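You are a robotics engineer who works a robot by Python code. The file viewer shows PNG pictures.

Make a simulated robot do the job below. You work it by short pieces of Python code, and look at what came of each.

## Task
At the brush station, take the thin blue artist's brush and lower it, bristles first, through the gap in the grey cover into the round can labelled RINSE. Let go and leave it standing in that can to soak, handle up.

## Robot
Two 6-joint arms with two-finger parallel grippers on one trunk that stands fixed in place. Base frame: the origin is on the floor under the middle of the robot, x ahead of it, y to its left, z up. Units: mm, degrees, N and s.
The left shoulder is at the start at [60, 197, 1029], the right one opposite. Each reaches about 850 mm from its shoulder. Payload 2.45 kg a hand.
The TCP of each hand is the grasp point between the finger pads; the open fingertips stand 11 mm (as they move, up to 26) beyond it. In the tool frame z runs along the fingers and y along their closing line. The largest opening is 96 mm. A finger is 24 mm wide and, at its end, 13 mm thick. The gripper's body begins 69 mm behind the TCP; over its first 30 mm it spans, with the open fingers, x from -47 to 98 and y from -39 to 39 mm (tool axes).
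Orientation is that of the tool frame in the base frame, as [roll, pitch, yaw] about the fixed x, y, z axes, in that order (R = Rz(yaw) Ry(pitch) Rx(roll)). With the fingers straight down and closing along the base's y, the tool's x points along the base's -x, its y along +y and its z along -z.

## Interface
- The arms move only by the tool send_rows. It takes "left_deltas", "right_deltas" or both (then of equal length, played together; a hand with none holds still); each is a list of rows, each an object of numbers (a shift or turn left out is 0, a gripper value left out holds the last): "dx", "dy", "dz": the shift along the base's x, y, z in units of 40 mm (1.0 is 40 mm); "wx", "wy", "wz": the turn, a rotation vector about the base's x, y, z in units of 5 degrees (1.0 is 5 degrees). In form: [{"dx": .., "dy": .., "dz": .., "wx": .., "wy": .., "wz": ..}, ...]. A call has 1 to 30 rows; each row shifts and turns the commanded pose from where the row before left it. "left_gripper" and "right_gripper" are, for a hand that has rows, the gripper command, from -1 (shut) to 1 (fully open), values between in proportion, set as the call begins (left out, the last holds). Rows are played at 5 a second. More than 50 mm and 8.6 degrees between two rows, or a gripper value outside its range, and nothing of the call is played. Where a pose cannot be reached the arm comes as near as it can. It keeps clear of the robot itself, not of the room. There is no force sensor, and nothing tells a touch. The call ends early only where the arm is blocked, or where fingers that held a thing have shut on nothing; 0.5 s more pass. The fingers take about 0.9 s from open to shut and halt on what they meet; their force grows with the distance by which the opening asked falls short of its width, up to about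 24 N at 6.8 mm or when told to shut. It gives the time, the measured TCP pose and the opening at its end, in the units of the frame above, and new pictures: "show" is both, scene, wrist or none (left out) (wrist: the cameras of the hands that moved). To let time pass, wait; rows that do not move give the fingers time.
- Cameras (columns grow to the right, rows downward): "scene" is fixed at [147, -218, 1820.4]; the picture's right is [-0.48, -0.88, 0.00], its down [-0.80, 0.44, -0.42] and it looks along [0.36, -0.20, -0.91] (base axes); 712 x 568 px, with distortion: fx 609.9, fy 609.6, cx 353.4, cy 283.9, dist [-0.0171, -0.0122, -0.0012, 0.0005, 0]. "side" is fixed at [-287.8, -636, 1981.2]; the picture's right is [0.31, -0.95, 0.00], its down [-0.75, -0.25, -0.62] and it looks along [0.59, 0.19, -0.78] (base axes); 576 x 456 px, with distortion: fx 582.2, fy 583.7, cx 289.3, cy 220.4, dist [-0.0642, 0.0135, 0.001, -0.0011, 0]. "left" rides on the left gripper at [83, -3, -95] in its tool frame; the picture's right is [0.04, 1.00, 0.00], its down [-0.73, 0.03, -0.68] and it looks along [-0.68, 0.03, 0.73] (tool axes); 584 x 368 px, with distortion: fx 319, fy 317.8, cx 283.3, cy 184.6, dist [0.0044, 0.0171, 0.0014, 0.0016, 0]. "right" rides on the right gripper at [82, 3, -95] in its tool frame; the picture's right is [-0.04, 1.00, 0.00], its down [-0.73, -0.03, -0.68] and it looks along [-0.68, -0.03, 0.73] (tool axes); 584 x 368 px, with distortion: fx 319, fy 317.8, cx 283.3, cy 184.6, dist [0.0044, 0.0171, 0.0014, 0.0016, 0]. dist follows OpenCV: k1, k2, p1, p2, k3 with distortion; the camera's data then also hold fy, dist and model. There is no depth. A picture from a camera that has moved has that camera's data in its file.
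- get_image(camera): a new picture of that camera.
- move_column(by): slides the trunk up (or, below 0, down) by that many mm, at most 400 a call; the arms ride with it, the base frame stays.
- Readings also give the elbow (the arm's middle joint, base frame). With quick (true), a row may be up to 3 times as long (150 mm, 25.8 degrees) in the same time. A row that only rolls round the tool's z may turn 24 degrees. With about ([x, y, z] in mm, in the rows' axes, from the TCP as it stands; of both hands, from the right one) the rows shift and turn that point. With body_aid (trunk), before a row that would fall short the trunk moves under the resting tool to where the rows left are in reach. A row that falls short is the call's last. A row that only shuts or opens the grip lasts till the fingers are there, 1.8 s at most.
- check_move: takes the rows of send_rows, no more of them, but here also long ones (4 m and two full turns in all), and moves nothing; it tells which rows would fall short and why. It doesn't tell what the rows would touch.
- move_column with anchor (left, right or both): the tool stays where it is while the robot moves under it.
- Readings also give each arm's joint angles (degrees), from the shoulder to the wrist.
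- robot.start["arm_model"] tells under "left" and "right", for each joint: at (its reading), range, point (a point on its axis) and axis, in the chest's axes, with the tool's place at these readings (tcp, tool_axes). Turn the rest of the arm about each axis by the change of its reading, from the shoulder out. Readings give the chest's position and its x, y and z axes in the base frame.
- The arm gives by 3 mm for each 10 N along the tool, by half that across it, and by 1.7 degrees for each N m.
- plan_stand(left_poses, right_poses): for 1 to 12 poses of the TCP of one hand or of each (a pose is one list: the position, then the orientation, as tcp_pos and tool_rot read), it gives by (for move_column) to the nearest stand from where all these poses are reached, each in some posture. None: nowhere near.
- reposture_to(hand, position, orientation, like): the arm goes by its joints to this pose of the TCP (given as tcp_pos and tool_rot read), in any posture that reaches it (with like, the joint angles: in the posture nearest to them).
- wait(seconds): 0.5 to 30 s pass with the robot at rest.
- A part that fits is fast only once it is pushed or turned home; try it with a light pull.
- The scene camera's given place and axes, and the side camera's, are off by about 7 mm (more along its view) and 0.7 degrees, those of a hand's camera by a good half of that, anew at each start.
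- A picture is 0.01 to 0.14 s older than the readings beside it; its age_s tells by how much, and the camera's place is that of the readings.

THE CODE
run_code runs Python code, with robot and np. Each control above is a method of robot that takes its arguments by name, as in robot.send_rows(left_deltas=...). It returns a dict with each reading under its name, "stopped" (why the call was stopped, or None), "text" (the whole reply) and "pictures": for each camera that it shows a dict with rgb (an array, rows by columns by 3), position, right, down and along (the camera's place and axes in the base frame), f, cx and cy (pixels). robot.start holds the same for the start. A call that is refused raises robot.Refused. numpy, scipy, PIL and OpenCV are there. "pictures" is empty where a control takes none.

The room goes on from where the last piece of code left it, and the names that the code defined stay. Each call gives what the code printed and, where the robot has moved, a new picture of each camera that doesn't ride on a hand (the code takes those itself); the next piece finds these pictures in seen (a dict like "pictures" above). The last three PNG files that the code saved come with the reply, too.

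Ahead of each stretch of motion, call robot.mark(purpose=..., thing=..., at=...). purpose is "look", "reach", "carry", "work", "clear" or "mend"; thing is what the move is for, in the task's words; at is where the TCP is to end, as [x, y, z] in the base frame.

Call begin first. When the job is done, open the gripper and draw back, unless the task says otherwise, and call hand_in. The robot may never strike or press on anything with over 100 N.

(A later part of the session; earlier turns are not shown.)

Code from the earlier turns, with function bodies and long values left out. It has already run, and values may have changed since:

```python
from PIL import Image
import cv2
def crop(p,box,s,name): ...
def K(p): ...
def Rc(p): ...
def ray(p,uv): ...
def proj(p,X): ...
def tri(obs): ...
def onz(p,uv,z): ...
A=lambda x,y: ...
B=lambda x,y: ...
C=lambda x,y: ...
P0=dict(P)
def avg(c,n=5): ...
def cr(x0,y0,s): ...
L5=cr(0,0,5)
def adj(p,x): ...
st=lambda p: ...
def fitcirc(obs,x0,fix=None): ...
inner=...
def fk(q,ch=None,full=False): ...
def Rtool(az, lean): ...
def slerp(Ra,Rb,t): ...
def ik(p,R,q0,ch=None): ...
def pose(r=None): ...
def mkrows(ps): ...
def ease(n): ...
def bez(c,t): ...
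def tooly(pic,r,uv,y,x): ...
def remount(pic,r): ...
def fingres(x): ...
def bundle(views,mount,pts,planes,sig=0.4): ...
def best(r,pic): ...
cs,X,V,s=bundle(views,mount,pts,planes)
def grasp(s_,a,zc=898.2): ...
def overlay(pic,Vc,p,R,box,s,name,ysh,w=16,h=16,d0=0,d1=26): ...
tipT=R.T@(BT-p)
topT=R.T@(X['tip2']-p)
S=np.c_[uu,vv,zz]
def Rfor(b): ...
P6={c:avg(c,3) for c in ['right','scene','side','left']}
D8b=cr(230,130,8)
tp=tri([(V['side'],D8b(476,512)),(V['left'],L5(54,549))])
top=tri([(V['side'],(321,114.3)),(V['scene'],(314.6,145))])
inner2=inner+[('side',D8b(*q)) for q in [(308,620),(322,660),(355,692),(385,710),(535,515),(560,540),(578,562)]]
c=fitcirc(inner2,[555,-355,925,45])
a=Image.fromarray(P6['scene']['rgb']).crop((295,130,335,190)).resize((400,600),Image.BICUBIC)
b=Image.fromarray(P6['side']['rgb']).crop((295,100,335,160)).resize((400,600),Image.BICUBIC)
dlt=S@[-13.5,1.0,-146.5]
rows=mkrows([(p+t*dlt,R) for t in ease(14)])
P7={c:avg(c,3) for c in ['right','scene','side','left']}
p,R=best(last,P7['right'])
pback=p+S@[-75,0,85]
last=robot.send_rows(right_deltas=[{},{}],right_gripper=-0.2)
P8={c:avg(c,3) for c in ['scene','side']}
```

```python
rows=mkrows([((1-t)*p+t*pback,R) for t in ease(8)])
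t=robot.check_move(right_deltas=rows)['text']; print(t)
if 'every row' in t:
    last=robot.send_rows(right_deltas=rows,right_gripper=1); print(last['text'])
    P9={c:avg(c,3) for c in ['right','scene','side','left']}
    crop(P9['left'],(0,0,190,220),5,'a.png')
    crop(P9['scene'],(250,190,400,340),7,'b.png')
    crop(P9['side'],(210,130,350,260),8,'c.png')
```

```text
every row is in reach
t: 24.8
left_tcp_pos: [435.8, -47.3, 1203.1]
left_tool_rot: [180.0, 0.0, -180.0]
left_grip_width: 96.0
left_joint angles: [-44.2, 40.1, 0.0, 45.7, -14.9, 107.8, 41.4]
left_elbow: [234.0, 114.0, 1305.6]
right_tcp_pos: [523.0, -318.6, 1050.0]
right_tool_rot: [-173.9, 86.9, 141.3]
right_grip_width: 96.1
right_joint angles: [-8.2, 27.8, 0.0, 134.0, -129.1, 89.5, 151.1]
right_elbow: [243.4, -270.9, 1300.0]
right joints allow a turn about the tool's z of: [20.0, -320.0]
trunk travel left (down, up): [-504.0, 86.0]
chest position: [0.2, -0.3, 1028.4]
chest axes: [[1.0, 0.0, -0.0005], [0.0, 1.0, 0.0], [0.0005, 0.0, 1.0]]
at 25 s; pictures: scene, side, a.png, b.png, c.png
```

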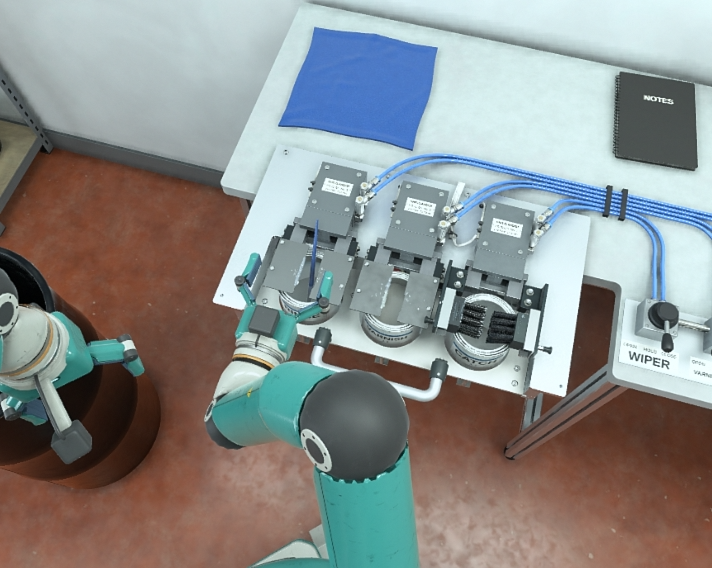

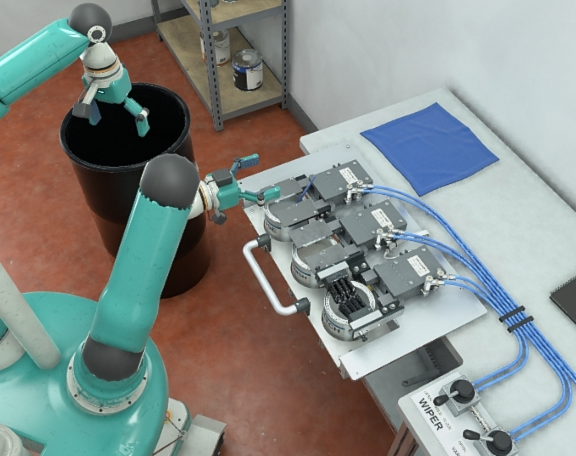

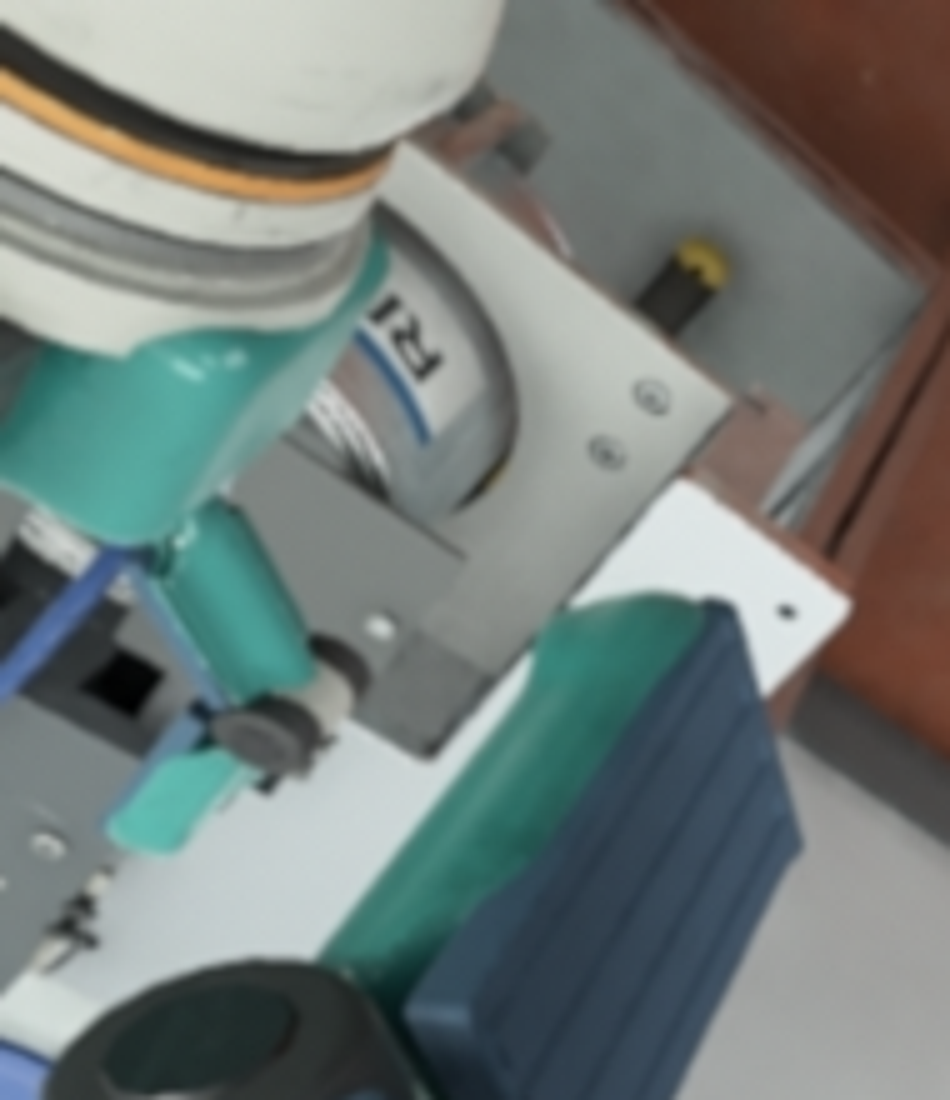

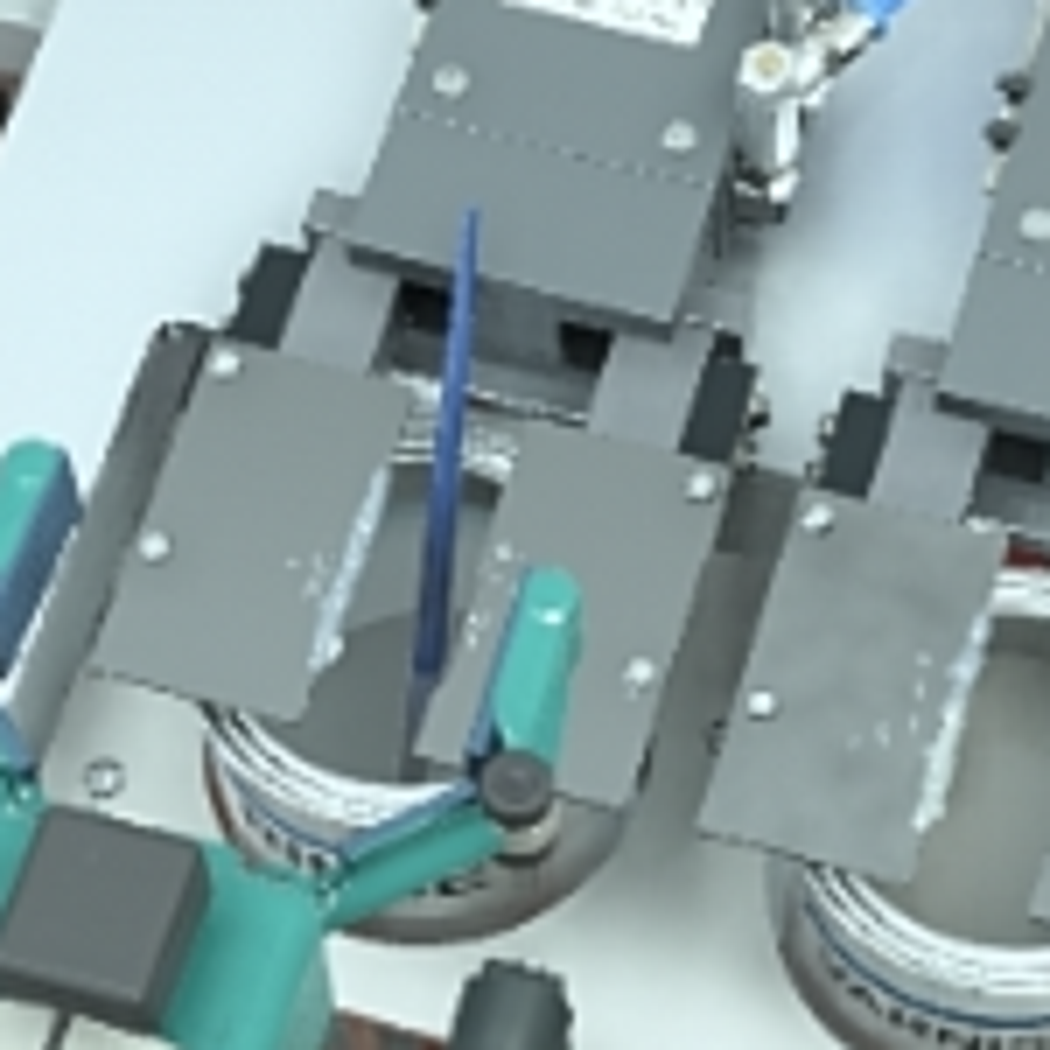

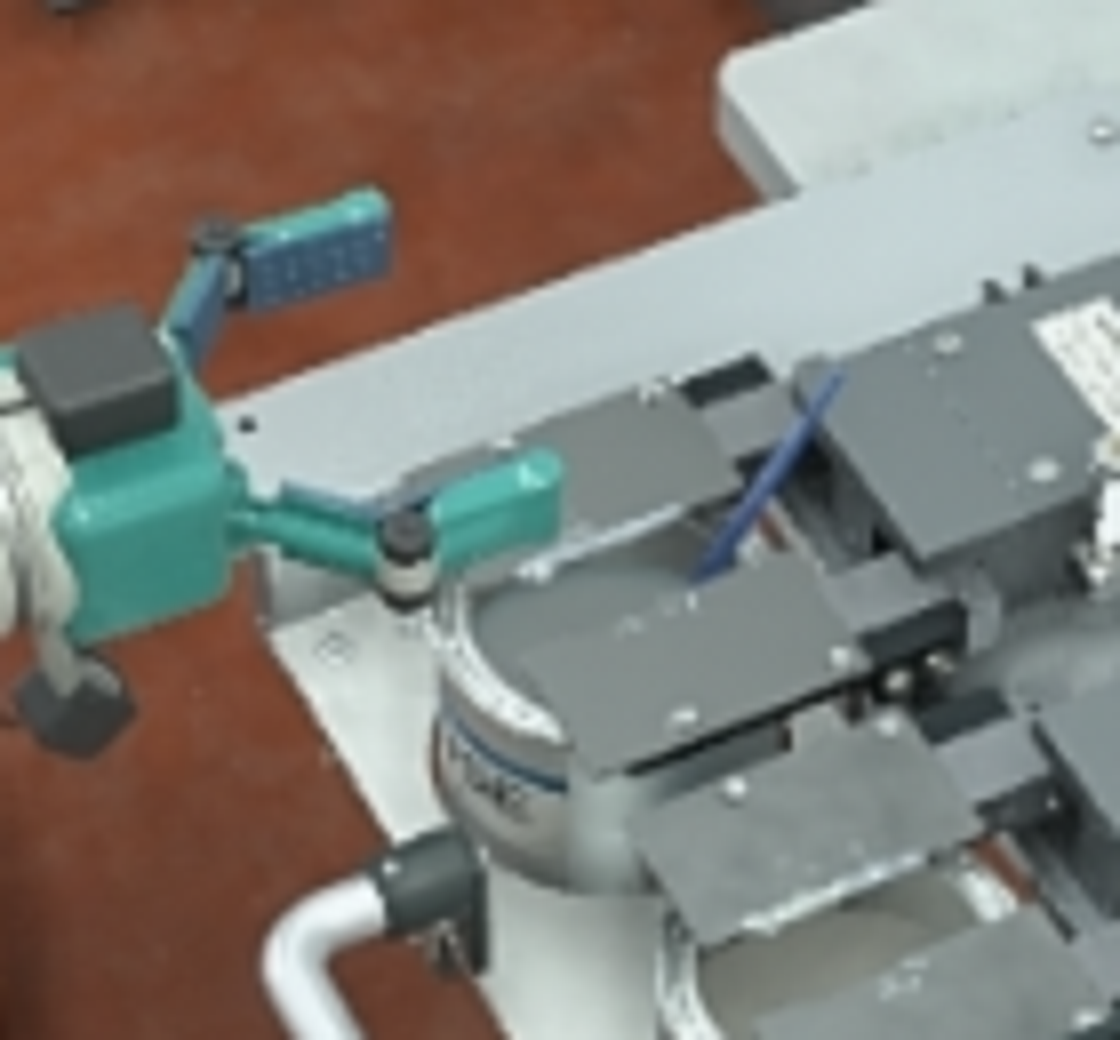

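```python
S7=cr(250,190,7); D8c=cr(210,130,8)
T=tri([(V['scene'],S7(472,209)),(V['side'],D8c(843,372))]); print('top',st(T[0]),T[1]); T=T[0]
ns=[]
for c,uv in [('scene',S7(427,672)),('side',D8c(703,575)),('left',L5(118,557))]:
    o,d=ray(V[c],uv); n=np.cross(d,T-o); ns.append(n/np.linalg.norm(n))
d=np.linalg.svd(np.array(ns))[2][-1]; d*=np.sign(d[2]); print('lean',np.degrees(np.arccos(d[2])),'tip',st(T-223*d))
ims=[]
for c in ['scene','side']:
    df=np.abs(P9[c]['rgb'].astype(int)-P0[c]['rgb']).max(2); ims.append(cv2.resize(np.clip(df*3,0,255).astype(np.uint8),(712,568)))
Image.fromarray(np.hstack(ims)).save('a.png')
```

```text
top [729.2 151.9 975.4] [0.3, 0.3]
lean 36.07611004226078 tip [598.1 143.4 795.2]
at 25 s; pictures: a.png
```

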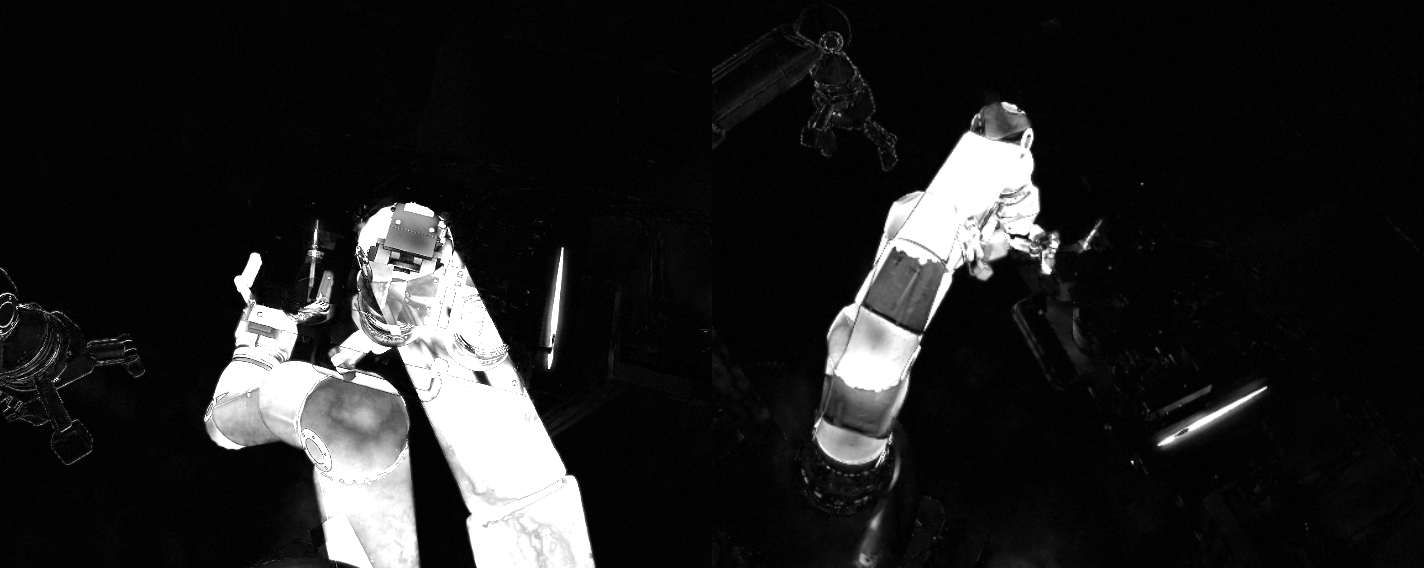

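Request:
hand_in()

```text
Handed in.
```

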